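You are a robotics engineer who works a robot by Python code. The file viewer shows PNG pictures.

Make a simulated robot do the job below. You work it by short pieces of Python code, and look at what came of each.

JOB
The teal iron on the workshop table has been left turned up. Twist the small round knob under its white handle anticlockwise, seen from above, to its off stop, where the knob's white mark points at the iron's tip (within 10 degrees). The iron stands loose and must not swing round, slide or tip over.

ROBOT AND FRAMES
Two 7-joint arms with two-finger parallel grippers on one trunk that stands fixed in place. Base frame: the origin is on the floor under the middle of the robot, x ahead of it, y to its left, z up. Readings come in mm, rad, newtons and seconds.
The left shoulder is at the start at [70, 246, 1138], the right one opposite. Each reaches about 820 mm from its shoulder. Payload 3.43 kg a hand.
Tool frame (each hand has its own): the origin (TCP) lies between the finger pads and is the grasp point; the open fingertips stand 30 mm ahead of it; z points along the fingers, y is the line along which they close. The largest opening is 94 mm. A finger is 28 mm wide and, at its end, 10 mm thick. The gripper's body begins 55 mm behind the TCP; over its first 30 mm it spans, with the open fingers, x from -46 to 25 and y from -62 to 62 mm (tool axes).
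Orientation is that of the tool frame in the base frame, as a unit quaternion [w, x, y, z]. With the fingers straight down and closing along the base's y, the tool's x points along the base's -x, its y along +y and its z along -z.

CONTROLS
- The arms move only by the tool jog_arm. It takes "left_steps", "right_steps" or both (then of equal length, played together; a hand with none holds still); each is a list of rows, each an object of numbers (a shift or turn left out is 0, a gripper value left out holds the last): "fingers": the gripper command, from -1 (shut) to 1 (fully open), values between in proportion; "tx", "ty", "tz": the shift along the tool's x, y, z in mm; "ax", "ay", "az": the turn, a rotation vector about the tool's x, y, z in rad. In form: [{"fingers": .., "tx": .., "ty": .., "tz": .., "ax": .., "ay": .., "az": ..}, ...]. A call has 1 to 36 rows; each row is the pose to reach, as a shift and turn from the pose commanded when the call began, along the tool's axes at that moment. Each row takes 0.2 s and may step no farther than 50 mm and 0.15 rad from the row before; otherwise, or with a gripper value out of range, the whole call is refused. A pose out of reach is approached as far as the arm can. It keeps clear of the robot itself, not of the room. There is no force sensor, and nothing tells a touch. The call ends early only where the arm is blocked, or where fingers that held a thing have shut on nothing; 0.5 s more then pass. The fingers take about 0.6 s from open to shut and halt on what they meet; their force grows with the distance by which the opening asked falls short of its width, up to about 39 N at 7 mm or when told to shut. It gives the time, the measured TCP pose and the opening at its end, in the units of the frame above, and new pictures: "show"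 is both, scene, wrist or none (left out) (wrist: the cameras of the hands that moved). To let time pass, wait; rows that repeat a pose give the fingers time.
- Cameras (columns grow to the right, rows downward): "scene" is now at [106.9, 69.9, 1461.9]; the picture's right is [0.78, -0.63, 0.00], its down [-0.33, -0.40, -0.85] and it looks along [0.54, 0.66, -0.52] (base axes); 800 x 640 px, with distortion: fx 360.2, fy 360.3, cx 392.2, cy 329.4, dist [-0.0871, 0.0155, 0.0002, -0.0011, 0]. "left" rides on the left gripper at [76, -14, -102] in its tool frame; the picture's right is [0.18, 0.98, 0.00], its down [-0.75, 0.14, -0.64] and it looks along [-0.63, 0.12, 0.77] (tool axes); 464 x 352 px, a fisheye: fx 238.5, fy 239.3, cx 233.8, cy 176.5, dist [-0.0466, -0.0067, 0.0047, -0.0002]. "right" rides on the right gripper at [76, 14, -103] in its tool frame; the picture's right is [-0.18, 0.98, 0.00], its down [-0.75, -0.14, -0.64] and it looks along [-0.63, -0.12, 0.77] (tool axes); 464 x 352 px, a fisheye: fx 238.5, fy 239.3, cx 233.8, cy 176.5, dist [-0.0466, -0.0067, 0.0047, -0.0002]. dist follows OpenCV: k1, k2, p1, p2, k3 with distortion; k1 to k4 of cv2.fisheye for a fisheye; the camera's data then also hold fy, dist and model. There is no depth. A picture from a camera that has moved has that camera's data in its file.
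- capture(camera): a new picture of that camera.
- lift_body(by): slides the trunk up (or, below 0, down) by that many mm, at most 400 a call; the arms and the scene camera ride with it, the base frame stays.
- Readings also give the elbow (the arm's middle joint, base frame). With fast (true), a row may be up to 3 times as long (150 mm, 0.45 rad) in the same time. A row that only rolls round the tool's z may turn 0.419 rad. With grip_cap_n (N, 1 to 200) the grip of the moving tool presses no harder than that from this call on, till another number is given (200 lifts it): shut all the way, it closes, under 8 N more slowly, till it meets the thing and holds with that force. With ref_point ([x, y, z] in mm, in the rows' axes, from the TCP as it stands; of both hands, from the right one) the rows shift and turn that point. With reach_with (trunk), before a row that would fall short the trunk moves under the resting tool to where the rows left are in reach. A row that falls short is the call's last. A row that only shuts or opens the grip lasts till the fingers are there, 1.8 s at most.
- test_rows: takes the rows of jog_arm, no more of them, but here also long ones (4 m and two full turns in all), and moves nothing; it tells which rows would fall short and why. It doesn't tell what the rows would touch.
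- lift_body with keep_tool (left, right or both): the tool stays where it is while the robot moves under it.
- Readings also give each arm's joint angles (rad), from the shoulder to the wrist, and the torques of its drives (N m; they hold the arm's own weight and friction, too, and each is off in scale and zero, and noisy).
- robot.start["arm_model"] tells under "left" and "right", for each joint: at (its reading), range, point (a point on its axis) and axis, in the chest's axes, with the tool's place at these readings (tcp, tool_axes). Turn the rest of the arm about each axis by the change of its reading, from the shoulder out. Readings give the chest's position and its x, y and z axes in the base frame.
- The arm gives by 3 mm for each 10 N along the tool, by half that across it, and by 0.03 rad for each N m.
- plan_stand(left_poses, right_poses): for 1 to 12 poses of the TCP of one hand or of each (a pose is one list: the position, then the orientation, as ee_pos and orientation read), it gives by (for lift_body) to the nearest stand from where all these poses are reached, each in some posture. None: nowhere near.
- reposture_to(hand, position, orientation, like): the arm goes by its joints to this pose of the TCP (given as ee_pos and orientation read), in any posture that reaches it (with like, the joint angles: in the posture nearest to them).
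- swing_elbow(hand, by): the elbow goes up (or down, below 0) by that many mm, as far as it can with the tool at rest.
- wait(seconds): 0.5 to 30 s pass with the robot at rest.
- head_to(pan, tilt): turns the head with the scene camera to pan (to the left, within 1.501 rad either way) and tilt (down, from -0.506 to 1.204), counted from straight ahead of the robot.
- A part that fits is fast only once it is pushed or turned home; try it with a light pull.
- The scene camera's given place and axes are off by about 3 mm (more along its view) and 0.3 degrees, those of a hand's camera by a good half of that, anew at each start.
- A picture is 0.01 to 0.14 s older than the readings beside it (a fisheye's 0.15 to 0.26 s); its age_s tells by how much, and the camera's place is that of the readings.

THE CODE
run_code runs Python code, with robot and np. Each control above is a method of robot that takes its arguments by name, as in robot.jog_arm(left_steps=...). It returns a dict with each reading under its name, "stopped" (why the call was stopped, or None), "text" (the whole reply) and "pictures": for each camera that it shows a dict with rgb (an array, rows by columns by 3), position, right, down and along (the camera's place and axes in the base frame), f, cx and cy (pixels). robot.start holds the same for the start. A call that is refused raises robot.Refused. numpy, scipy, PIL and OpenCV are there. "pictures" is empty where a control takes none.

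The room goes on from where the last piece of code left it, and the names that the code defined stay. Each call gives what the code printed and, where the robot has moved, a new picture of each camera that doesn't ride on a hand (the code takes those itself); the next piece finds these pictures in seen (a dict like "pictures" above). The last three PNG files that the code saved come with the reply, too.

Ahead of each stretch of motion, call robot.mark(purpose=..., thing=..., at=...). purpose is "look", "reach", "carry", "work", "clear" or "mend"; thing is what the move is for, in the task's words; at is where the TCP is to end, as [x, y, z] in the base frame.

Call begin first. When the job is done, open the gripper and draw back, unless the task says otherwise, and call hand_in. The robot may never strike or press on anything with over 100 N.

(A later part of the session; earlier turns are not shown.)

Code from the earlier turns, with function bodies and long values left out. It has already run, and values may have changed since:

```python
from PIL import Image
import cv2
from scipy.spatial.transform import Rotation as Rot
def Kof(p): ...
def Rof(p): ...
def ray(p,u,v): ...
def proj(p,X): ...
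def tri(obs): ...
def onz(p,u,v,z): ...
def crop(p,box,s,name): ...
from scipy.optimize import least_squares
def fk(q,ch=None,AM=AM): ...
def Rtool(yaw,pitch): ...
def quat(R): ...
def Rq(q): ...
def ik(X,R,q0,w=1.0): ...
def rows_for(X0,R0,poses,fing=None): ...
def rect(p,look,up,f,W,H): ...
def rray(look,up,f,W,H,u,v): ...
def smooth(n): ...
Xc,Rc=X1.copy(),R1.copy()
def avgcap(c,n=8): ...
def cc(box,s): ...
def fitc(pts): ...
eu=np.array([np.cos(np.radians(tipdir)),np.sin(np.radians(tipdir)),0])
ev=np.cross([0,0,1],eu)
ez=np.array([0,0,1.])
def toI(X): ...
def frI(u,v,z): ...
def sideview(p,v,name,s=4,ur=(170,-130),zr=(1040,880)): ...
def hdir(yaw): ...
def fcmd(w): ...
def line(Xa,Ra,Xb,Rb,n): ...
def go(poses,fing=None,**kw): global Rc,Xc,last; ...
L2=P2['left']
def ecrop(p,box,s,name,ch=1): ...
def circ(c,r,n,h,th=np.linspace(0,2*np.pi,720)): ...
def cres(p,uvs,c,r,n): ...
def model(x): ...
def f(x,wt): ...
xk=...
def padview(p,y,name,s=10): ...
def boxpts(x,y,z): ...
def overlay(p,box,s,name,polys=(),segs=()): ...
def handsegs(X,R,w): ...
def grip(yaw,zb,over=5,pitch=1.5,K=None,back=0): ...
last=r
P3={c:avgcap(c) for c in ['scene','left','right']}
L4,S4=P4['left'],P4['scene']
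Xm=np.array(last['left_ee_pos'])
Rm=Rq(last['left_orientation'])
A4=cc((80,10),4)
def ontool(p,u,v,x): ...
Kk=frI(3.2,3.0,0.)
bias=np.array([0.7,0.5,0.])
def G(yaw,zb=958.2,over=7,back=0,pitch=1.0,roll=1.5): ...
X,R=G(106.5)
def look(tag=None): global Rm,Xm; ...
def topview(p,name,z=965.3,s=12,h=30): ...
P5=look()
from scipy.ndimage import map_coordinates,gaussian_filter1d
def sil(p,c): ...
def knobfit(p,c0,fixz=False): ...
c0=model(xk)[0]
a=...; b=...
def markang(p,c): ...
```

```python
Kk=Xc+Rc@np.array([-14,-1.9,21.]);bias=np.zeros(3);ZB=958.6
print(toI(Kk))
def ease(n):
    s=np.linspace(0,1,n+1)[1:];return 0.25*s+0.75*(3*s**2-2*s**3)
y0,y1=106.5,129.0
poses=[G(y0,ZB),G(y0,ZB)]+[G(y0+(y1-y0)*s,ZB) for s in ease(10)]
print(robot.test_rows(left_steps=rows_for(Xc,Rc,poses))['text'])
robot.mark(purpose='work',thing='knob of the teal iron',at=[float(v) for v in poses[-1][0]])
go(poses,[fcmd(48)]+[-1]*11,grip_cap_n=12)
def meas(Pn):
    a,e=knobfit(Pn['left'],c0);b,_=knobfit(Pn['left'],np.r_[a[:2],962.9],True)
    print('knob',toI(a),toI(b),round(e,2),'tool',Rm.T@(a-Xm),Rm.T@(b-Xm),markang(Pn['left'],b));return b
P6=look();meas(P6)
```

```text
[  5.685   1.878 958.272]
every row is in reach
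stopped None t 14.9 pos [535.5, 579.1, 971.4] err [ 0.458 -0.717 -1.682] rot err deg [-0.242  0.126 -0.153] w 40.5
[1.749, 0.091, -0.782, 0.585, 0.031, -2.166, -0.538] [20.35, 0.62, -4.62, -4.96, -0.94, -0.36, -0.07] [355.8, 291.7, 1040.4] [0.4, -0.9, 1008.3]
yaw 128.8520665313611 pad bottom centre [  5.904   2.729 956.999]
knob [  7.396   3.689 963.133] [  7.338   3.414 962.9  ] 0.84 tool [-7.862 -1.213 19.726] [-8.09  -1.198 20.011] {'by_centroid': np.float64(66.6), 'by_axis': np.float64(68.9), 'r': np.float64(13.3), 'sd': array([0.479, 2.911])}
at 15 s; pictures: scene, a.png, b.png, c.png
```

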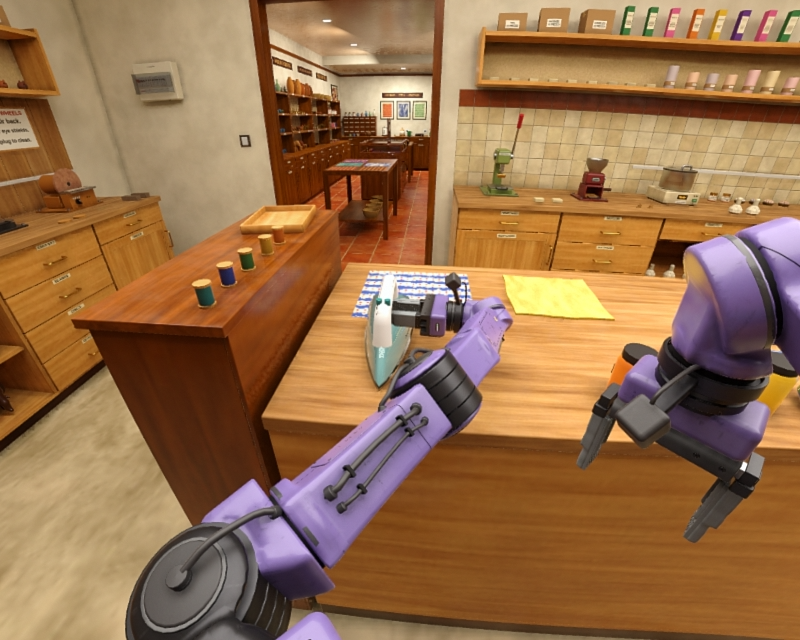

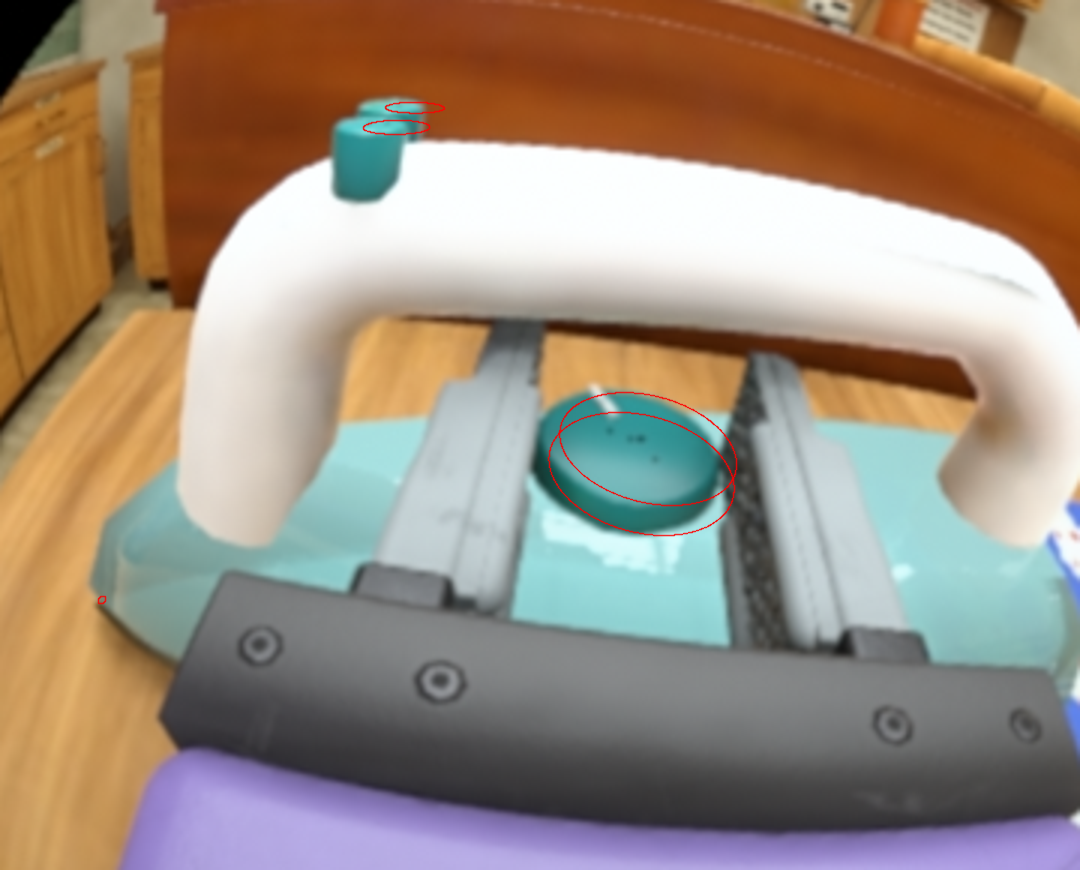

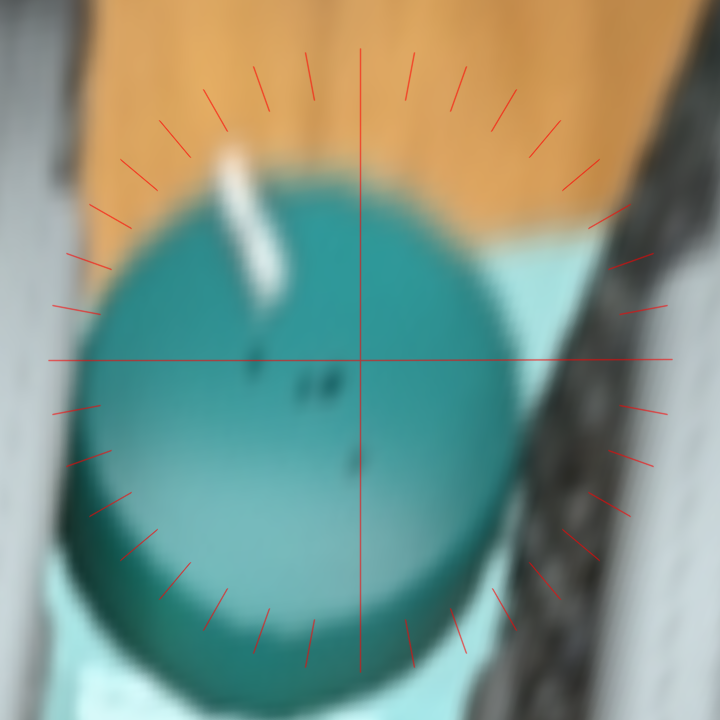

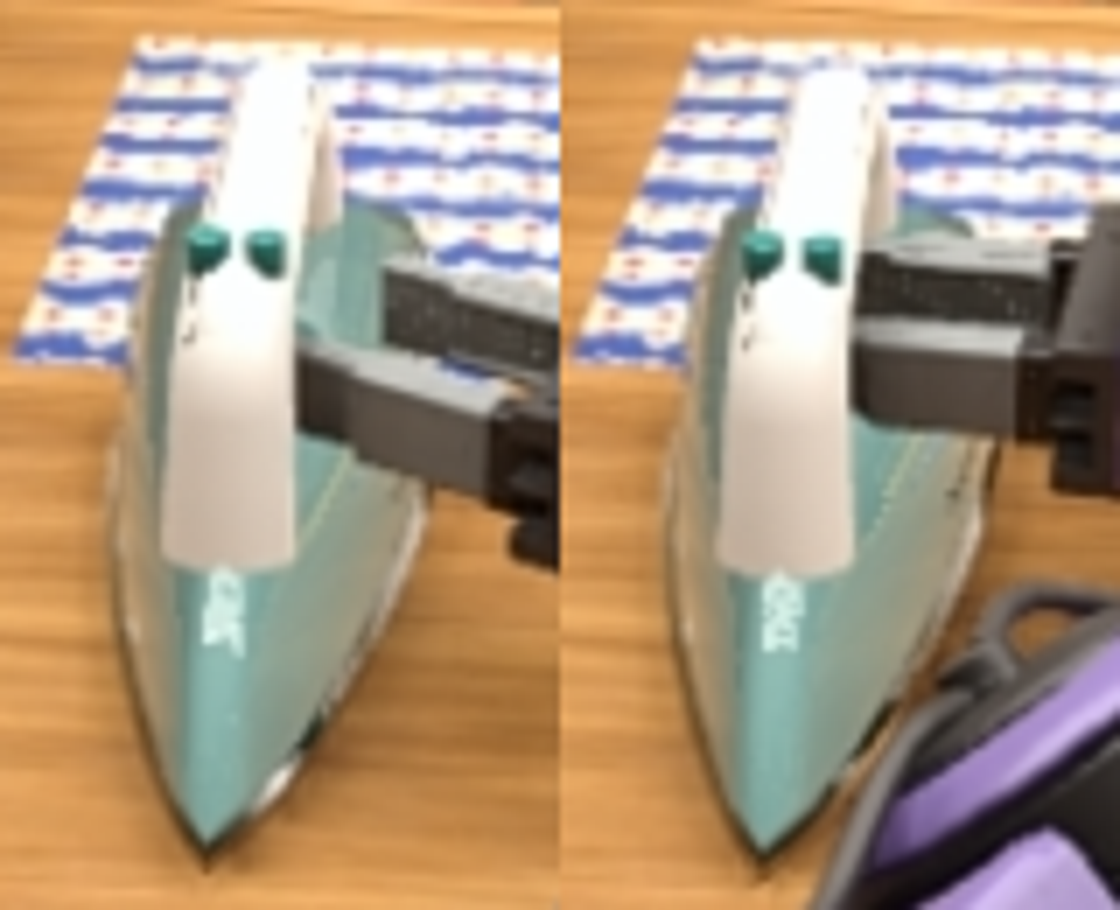

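```python
def GK(K,yaw,back=0):
    global Kk
    Kk=K;return G(yaw,ZB,back=back)
def swing(Ka,ya,Kb,yb,n): return [GK(Ka+(Kb-Ka)*s,ya+(yb-ya)*s) for s in ease(n)]
Kend=Kk.copy();Kst=Kend+2.2*eu-0.5*ev;ZB=959.0
poses=[(Xc,Rc)]+swing(Kend,129,Kst,106,6)
robot.mark(purpose='reach',thing='knob of the teal iron',at=[float(v) for v in poses[-1][0]])
go(poses,fcmd(49))
P7=look();b=meas(P7)
```

```text
stopped None t 17.3 pos [525.8, 576.5, 973.6] err [0.038 1.632 0.118] rot err deg [-0.188  0.343  0.194] w 49.5
[2.009, -0.227, -0.782, 1.314, -0.48, -1.358, -0.658] [19.14, -0.92, -6.66, -4.17, -0.67, -0.39, 0.01] [339.9, 204.3, 1112.1] [0.4, -0.6, 1008.2]
yaw 106.20099215477315 pad bottom centre [  6.824   0.218 959.207]
knob [  7.435   2.271 962.495] [  7.984   2.467 962.9  ] 0.62 tool [-10.763   0.579  18.859] [-10.359   0.213  18.404] {'by_centroid': np.float64(65.5), 'by_axis': np.float64(69.8), 'r': np.float64(13.7), 'sd': array([0.606, 2.924])}
at 17 s; pictures: scene, a.png, b.png, c.png
```

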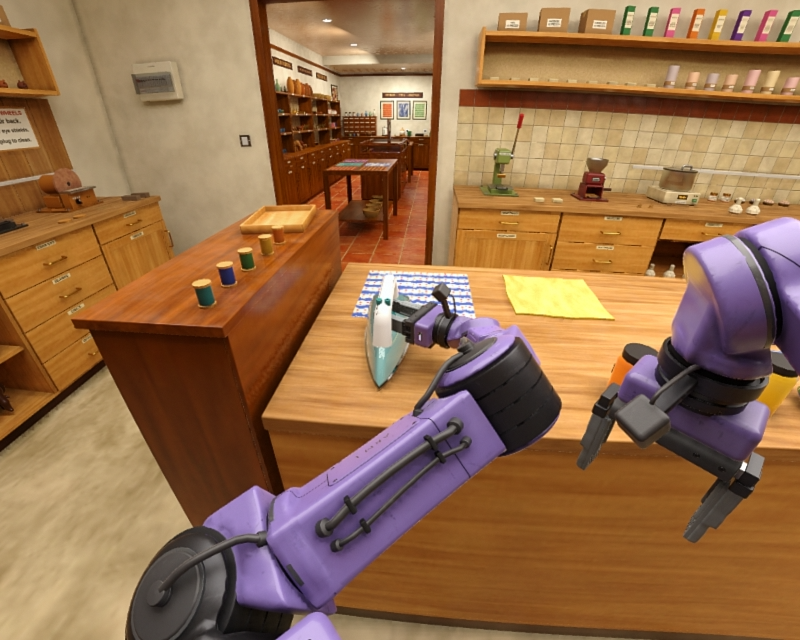

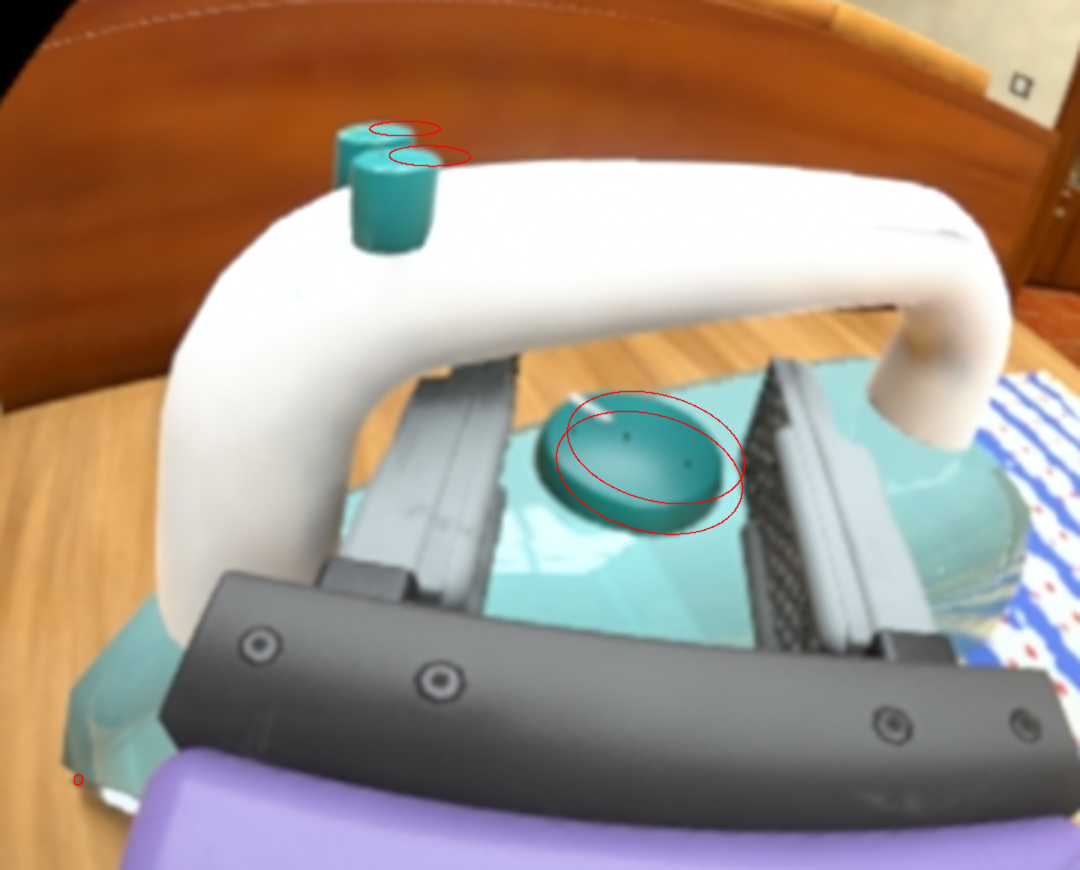

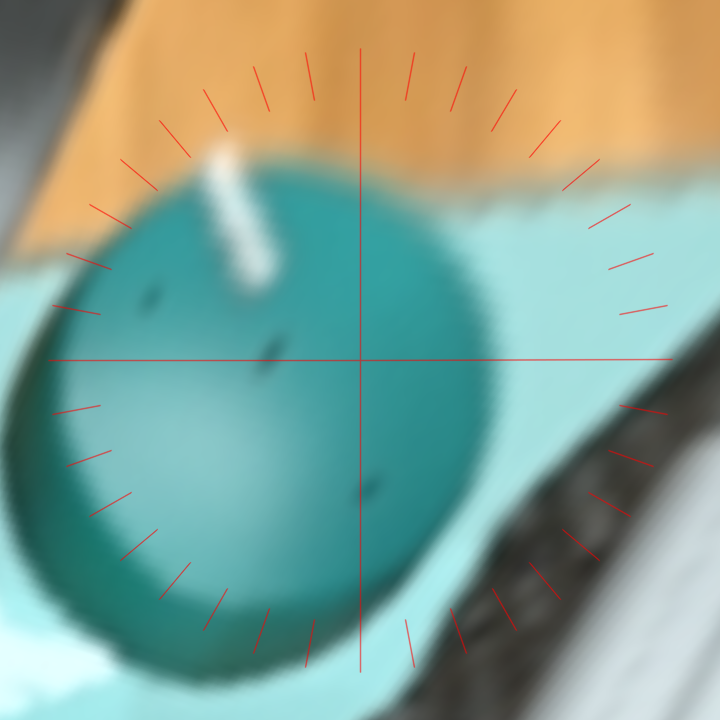

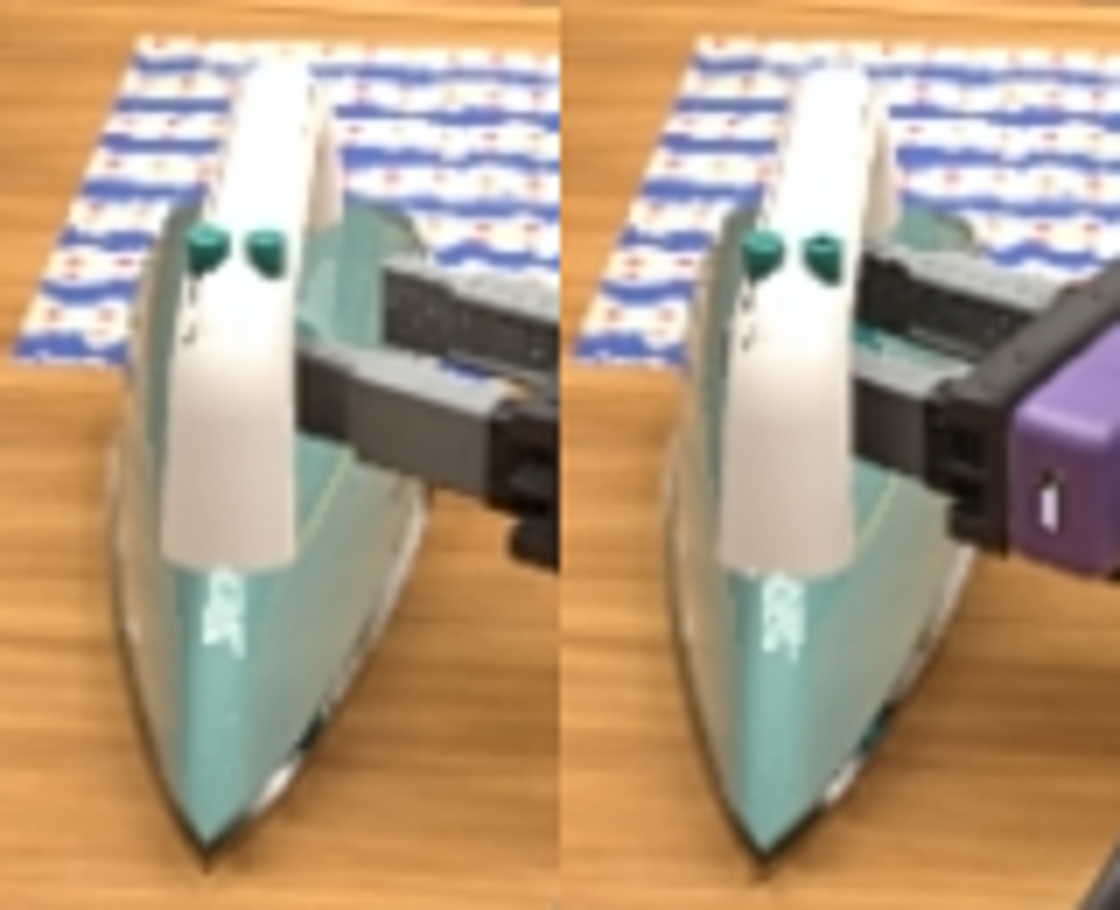

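```python
def stroke(b,ya,yb,Kb,cap=12,n=10):
    t=Rm.T@(b-Xm)
    Ka=Xc+Rc@np.array([-14,t[1]+0.9,21+(t[2]-20)*.7]);print('Ka',toI(Ka),'Kb',toI(Kb))
    poses=[GK(Ka,ya),GK(Ka,ya)]+swing(Ka,ya,Kb,yb,n)
    robot.mark(purpose='work',thing='knob of the teal iron',at=[float(v) for v in poses[-1][0]])
    go(poses,[fcmd(49)]+[-1]*(n+1),grip_cap_n=cap);return Ka
ZB=958.6
Kend=Kend-0.5*eu+0.3*ev
Kst=stroke(b,106,129.3,Kend)
P8=look();b=meas(P8)
```

```text
Ka [  7.498   2.905 959.171] Kb [  5.185   2.178 958.272]
stopped None t 20.8 pos [536.6, 580.7, 972.7] err [ 0.911  0.658 -0.382] rot err deg [-0.031  0.022  0.056] w 40.2
[1.726, 0.108, -0.789, 0.534, 0.061, -2.206, -0.527] [20.48, 0.67, -4.54, -5.09, -0.91, -0.36, 0.01] [355.9, 298.1, 1033.4] [0.1, -1.0, 1008.2]
yaw 129.35638752331306 pad bottom centre [  4.111   2.387 958.337]
knob [  5.612   3.269 964.065] [  5.192   1.913 962.9  ] 0.65 tool [-8.258 -1.229 19.832] [-9.404 -1.016 21.252] {'by_centroid': np.float64(43.7), 'by_axis': np.float64(45.6), 'r': np.float64(13.8), 'sd': array([0.618, 3.271])}
at 21 s; pictures: scene, a.png, b.png, c.png
```

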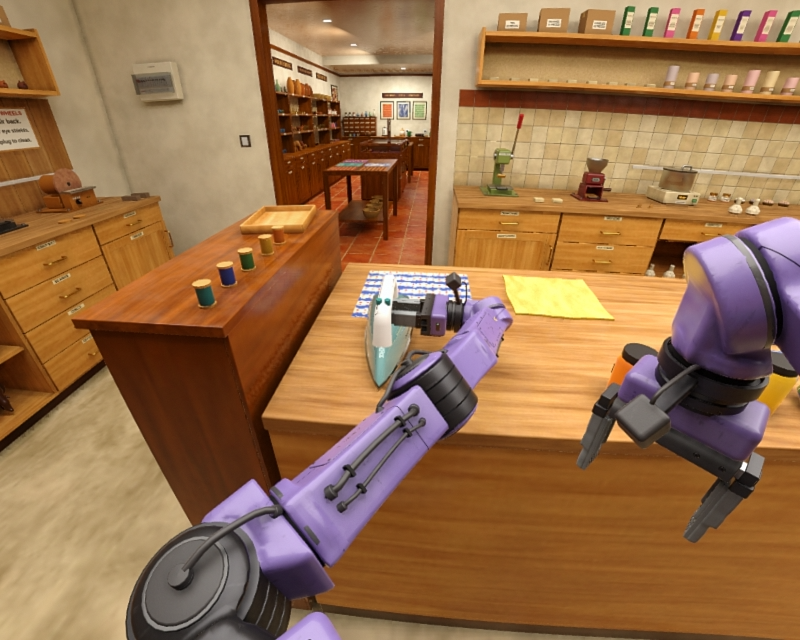

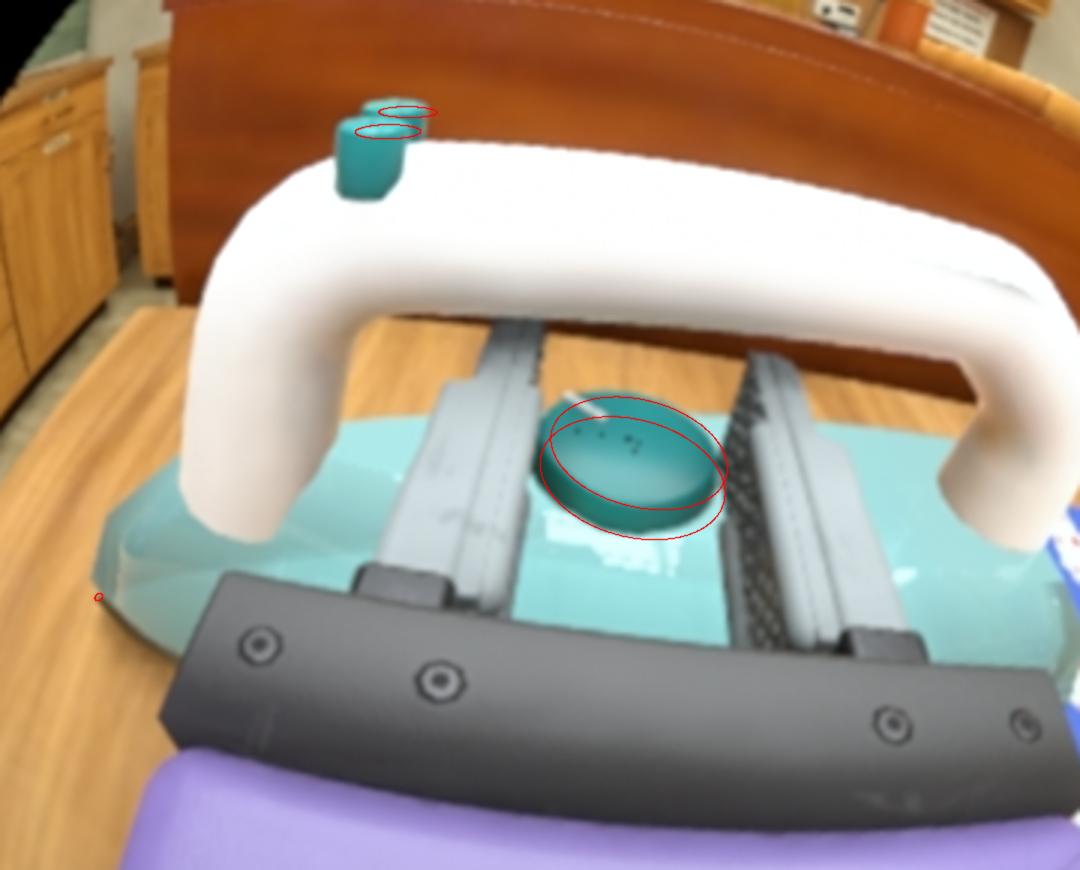

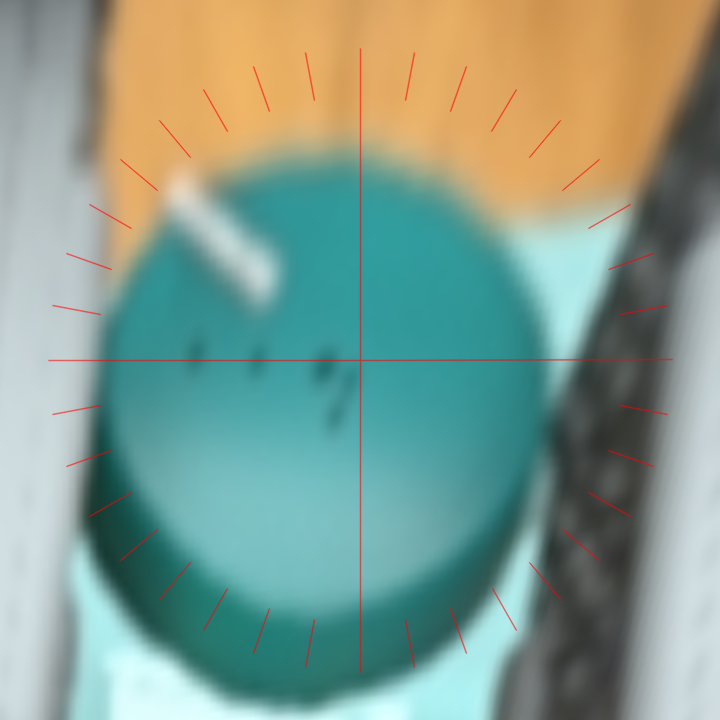

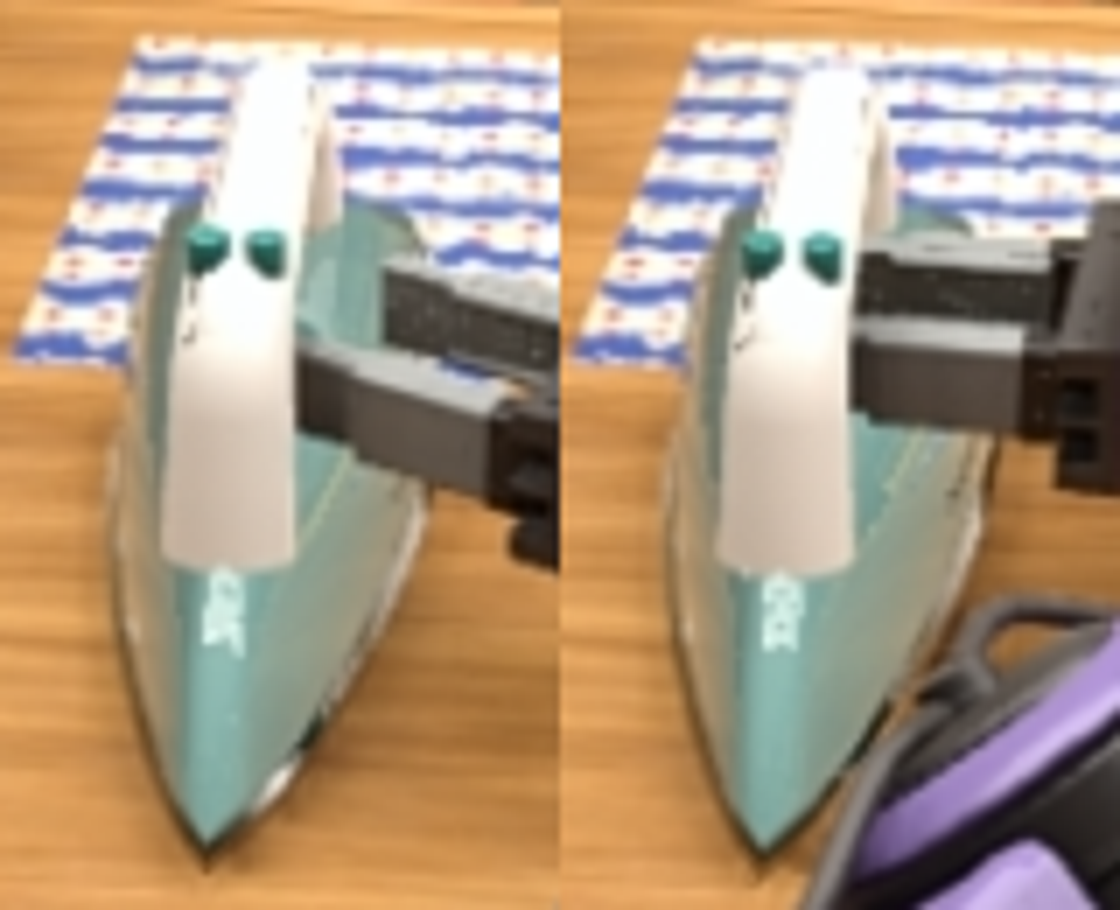

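```python
def back(ya,yb):
    poses=[(Xc,Rc)]+swing(Kend,ya,Kst,yb,6)
    robot.mark(purpose='reach',thing='knob of the teal iron',at=[float(v) for v in poses[-1][0]])
    go(poses,fcmd(49))
ZB=958.7
back(129.3,106)
P9=look();b=meas(P9)
t=Rm.T@(b-Xm)
if abs(t[1]+.9)<2.5 and abs(t[2]-20)<4:
    Kend=Kend-0.3*eu+0.3*ev
    Kst=stroke(b,106,129.3,Kend)
    P10=look();b=meas(P10)
```

```text
stopped None t 22.9 pos [527.2, 573.7, 972.8] err [ 0.06  -0.402 -0.382] rot err deg [0.089 0.033 0.086] w 49.3
[1.998, -0.236, -0.796, 1.311, -0.468, -1.353, -0.66] [19.38, -1.03, -6.91, -4.16, -0.68, -0.4, 0.02] [338.2, 200.4, 1107.3] [0.4, -0.6, 1008.2]
yaw 106.08633093361276 pad bottom centre [  7.765   3.186 958.475]
knob [  7.17    2.671 963.363] [  6.79    2.217 962.9  ] 0.26 tool [-9.109  0.377 21.669] [-9.565  0.461 22.261] {'by_centroid': np.float64(42.8), 'by_axis': np.float64(45.6), 'r': np.float64(11.7), 'sd': array([0.567, 2.4  ])}
Ka [  5.519   2.238 958.83 ] Kb [  4.885   2.478 958.272]
stopped None t 26.6 pos [537.2, 580.7, 973.1] err [ 1.087  0.645 -0.082] rot err deg [-0.315 -0.204 -0.018] w 40.2
[1.737, 0.098, -0.799, 0.559, 0.061, -2.183, -0.538] [21.55, 0.75, -4.98, -5.1, -1.19, -0.8, -0.07] [357.0, 297.0, 1037.0] [0.8, -0.6, 1008.2]
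yaw 129.28246185300063 pad bottom centre [  3.686   2.918 958.605]
knob [  6.032   4.38  962.925] [  6.004   4.334 962.9  ] 0.63 tool [-9.671 -2.028 19.145] [-9.695 -2.007 19.194] {'by_centroid': np.float64(19.0), 'by_axis': np.float64(19.1), 'r': np.float64(13.6), 'sd': array([0.8  , 3.373])}
at 27 s; pictures: scene, a.png, b.png, c.png
```

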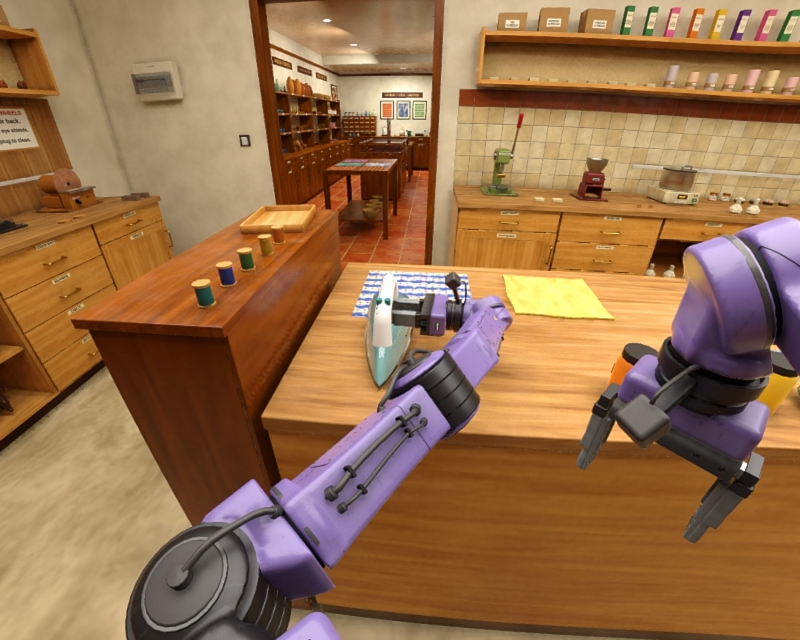

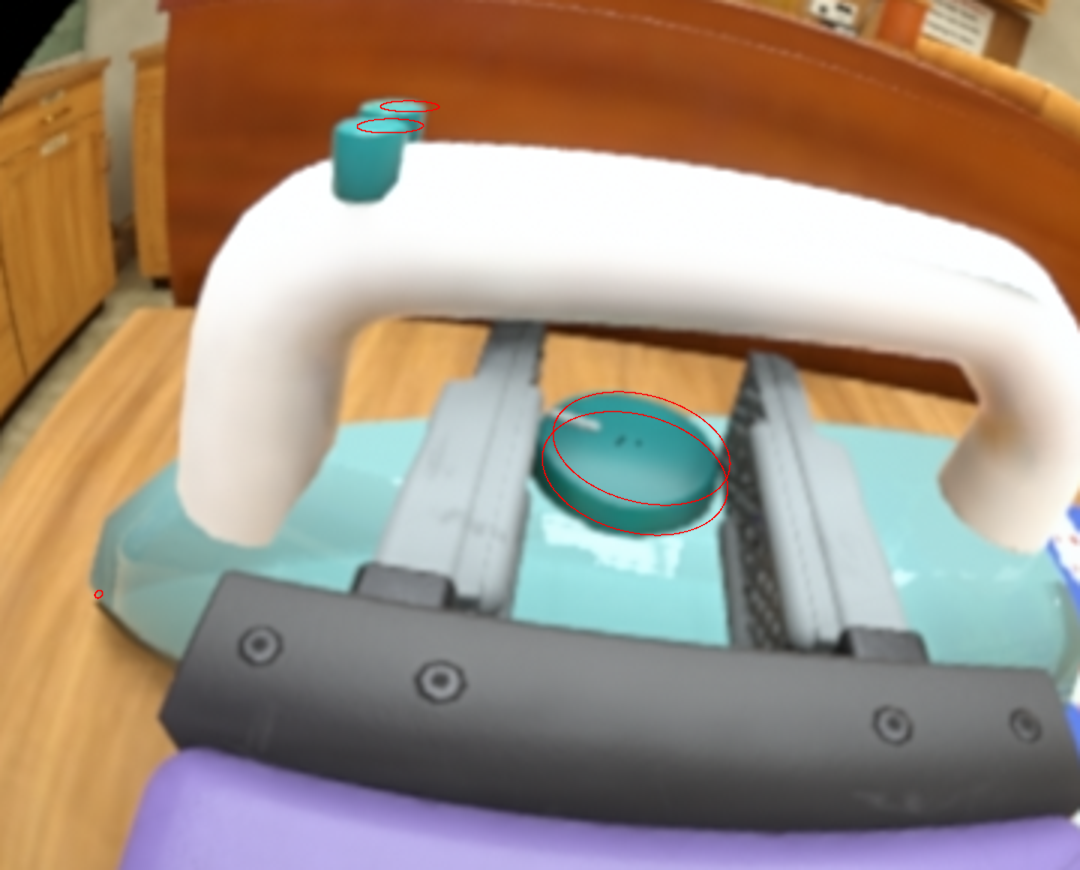

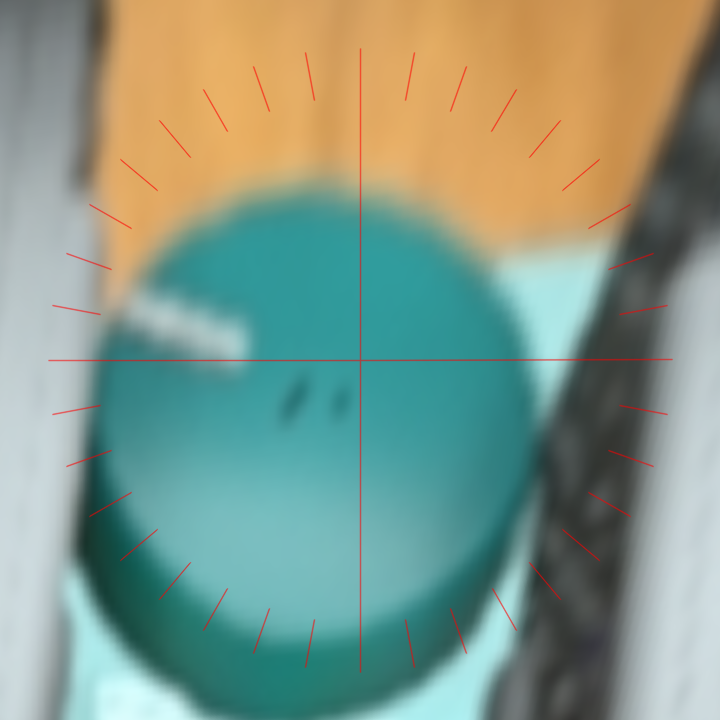

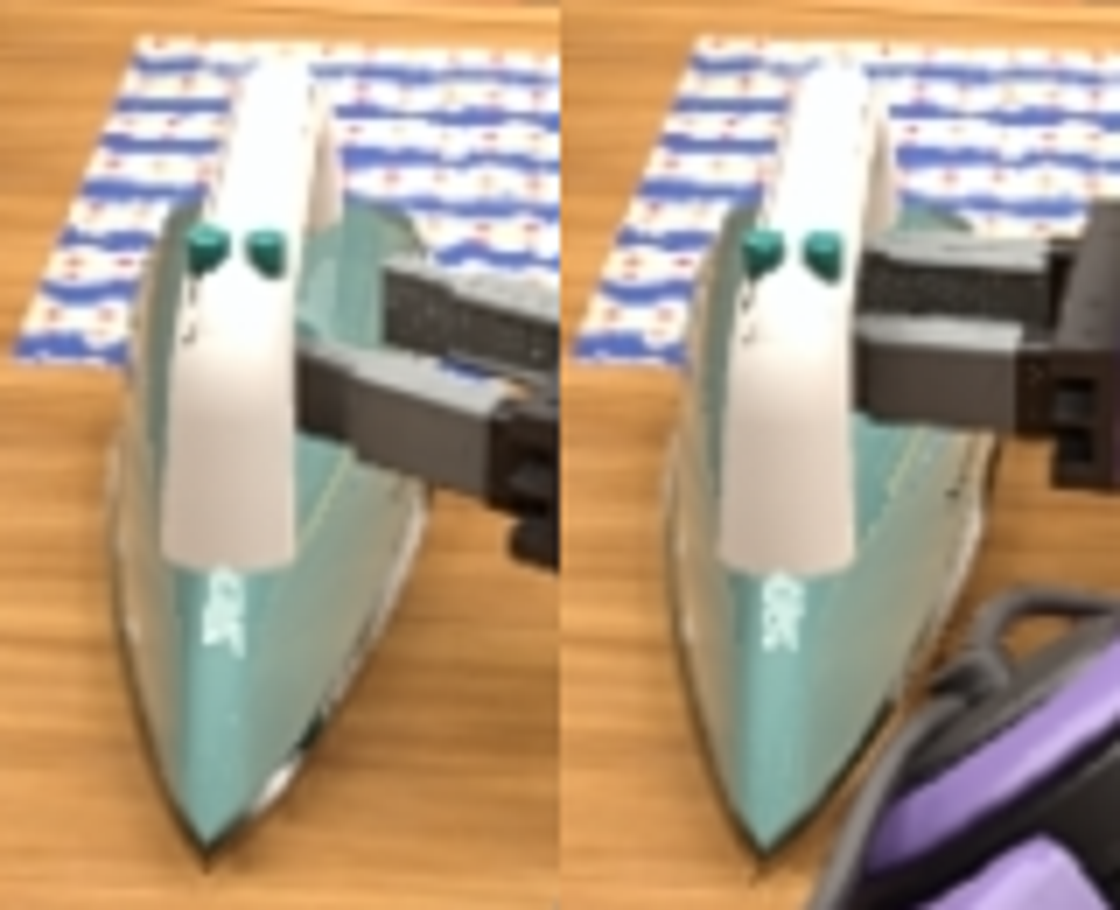

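```python
Kst=frI(6.2,2.7,958.5)
back(129.3,107.5)
P11=look();b=meas(P11)
t=Rm.T@(b-Xm)
if abs(t[1]+.9)<2.5 and abs(t[2]-20)<4:
    Kst=stroke(b,107.5,129.0,Kend,cap=6)
    P12=look();b=meas(P12)
```

```text
stopped None t 28.6 pos [528.1, 576.2, 971.5] err [-0.303  0.865 -1.682] rot err deg [ 0.31  -0.037  0.097] w 49.2
[1.979, -0.222, -0.806, 1.271, -0.431, -1.391, -0.667] [19.37, -1.0, -6.43, -4.16, -0.69, -0.38, -0.07] [341.4, 203.4, 1101.8] [0.3, -0.7, 1008.2]
yaw 107.59543063329919 pad bottom centre [  5.746   1.821 957.244]
knob [  7.238   4.847 962.434] [  7.59    5.301 962.9  ] 0.26 tool [-8.86   0.314 17.566] [-8.399  0.241 16.992] {'by_centroid': np.float64(19.2), 'by_axis': np.float64(21.3), 'r': np.float64(12.3), 'sd': array([0.54 , 2.316])}
Ka [  6.231   5.093 958.889] Kb [  4.885   2.478 958.272]
stopped None t 32.2 pos [538.3, 579.3, 972.0] err [ 2.273 -0.688 -1.182] rot err deg [-0.344 -0.094 -0.336] w 40.6
[1.738, 0.091, -0.806, 0.571, 0.052, -2.159, -0.552] [20.91, 1.14, -4.92, -4.67, -0.86, -0.73, -0.04] [355.7, 293.3, 1037.0] [0.6, -0.5, 1008.2]
yaw 128.6671902253591 pad bottom centre [  3.754   4.698 957.521]
knob [  3.784   1.613 961.611] [  4.267   3.237 962.9  ] 0.38 tool [-9.831 -0.362 23.955] [-8.576 -0.584 22.249] {'by_centroid': np.float64(-3.2), 'by_axis': np.float64(-0.2), 'r': np.float64(10.5), 'sd': array([0.578, 2.523])}
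at 32 s; pictures: scene, a.png, b.png, c.png
```

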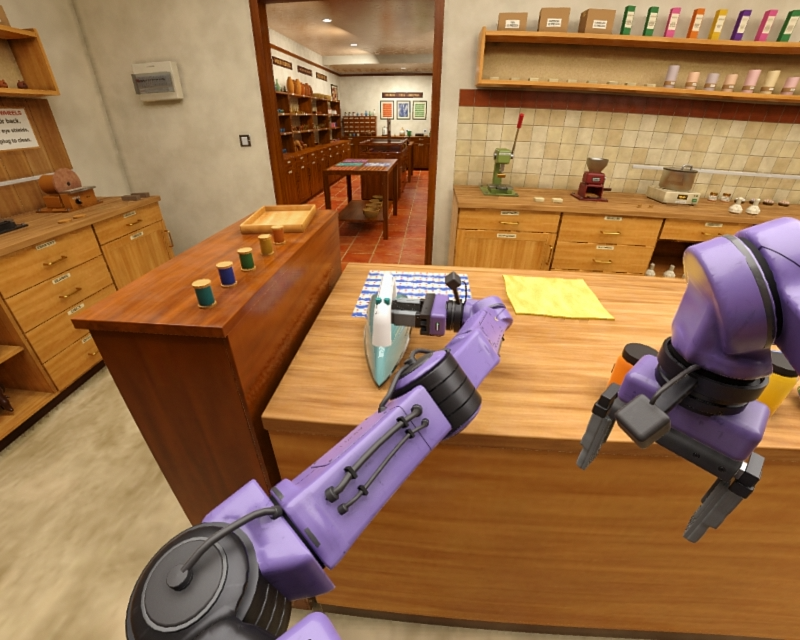

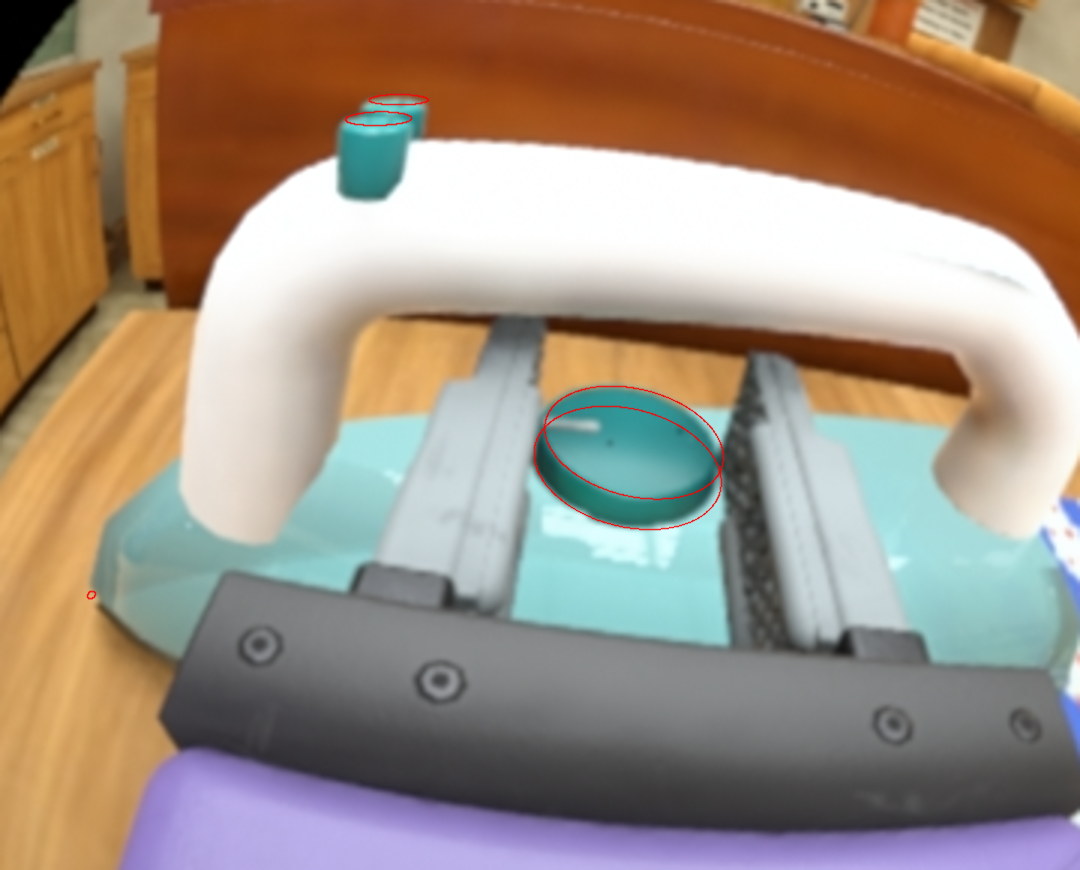

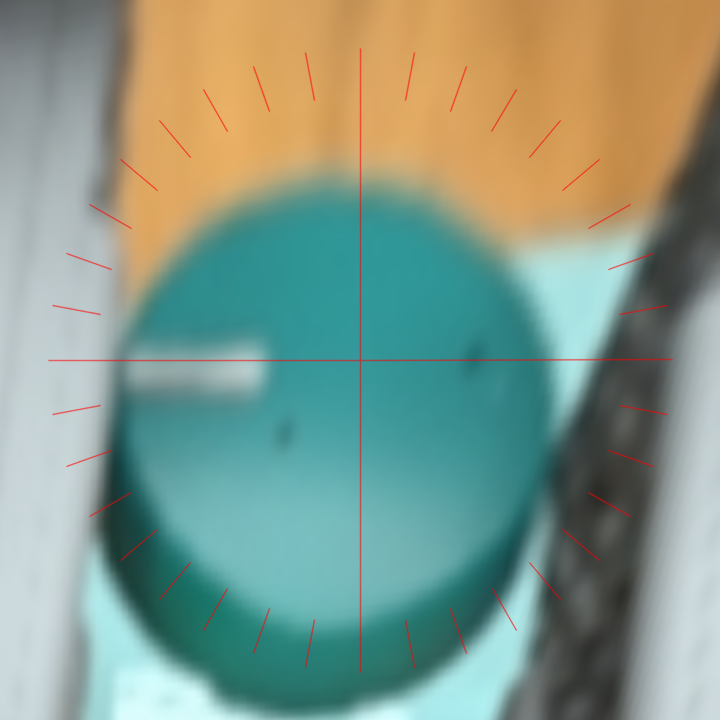

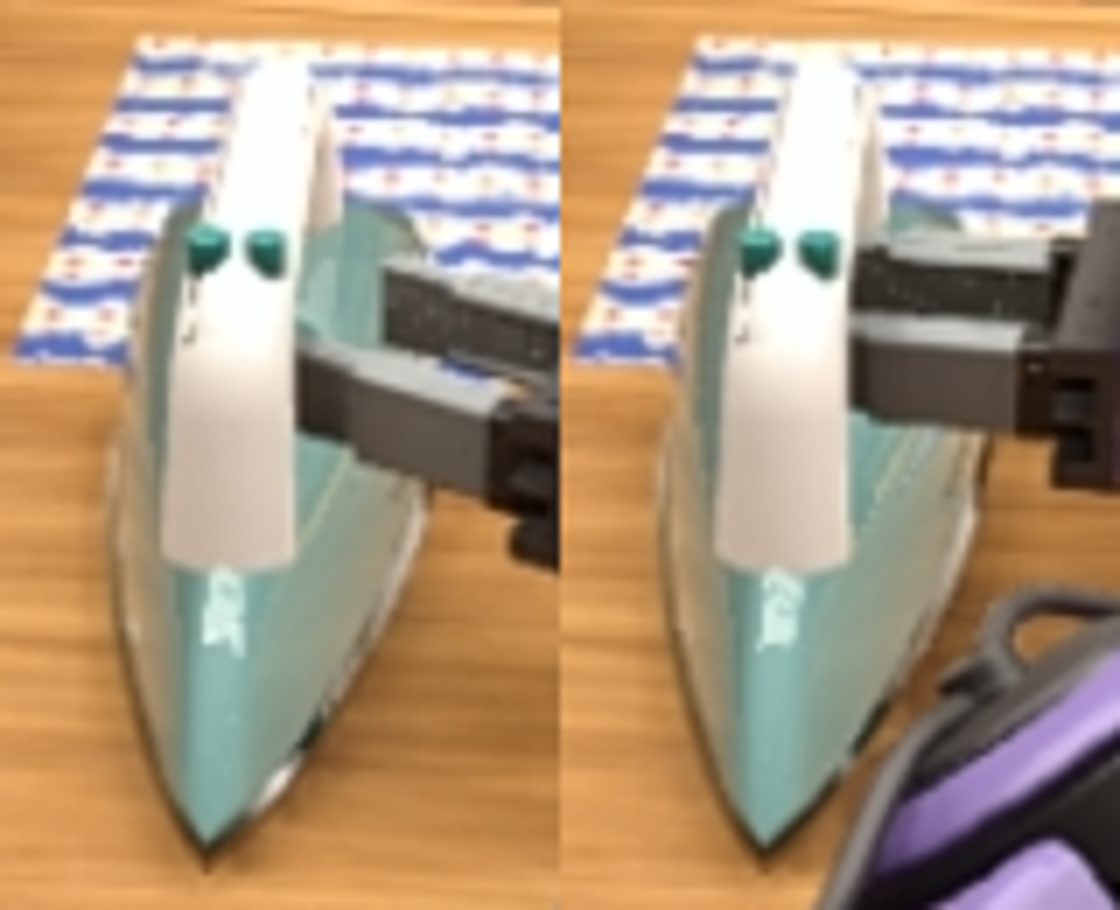

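```python
Kk=Kend
poses=[(Xc,Rc)];fg=[fcmd(50)]
for s in ease(10):
    bk=125*s;up=max(0,(bk-55)/70)**1.5
    poses.append(G(129-16*s,ZB+0.3*min(1,4*s)+35*up,back=bk,pitch=1+12*up,roll=1.5*(1-up)));fg.append(fcmd(50+44*up))
fg=np.clip(fg,-1,1)
t=robot.test_rows(left_steps=rows_for(Xc,Rc,poses))['text'];print(t)
if 'every row' in t:
    robot.mark(purpose='clear',thing='knob of the teal iron',at=[float(v) for v in poses[-1][0]])
    go(poses,fg)
    P13=look();b=meas(P13)
    crop(P13['left'],(40,10,400,250),3,'a.png')
```

```text
every row is in reach
stopped None t 35.1 pos [579.5, 464.4, 1014.5] err [ 0.711 -1.111  0.56 ] rot err deg [ 0.096  0.084 -0.023] w 93.6
[2.03, -0.237, -0.681, 0.918, -0.01, -1.892, -0.719] [20.53, -0.25, -4.9, -5.03, -0.67, -0.36, -0.04] [335.5, 195.3, 1113.1] [0.3, -0.7, 1008.2]
yaw 112.9863044409485 pad bottom centre [ 55.367 118.013 996.172]
knob [  5.883   0.119 962.912] [  5.882   0.106 962.9  ] 0.15 tool [-17.93   -2.104 153.038] [-17.939  -2.109 153.053] {'by_centroid': np.float64(-1.1), 'by_axis': np.float64(2.5), 'r': np.float64(14.0), 'sd': array([0.939, 2.572])}
at 35 s; pictures: scene, b.png, c.png, a.png
```

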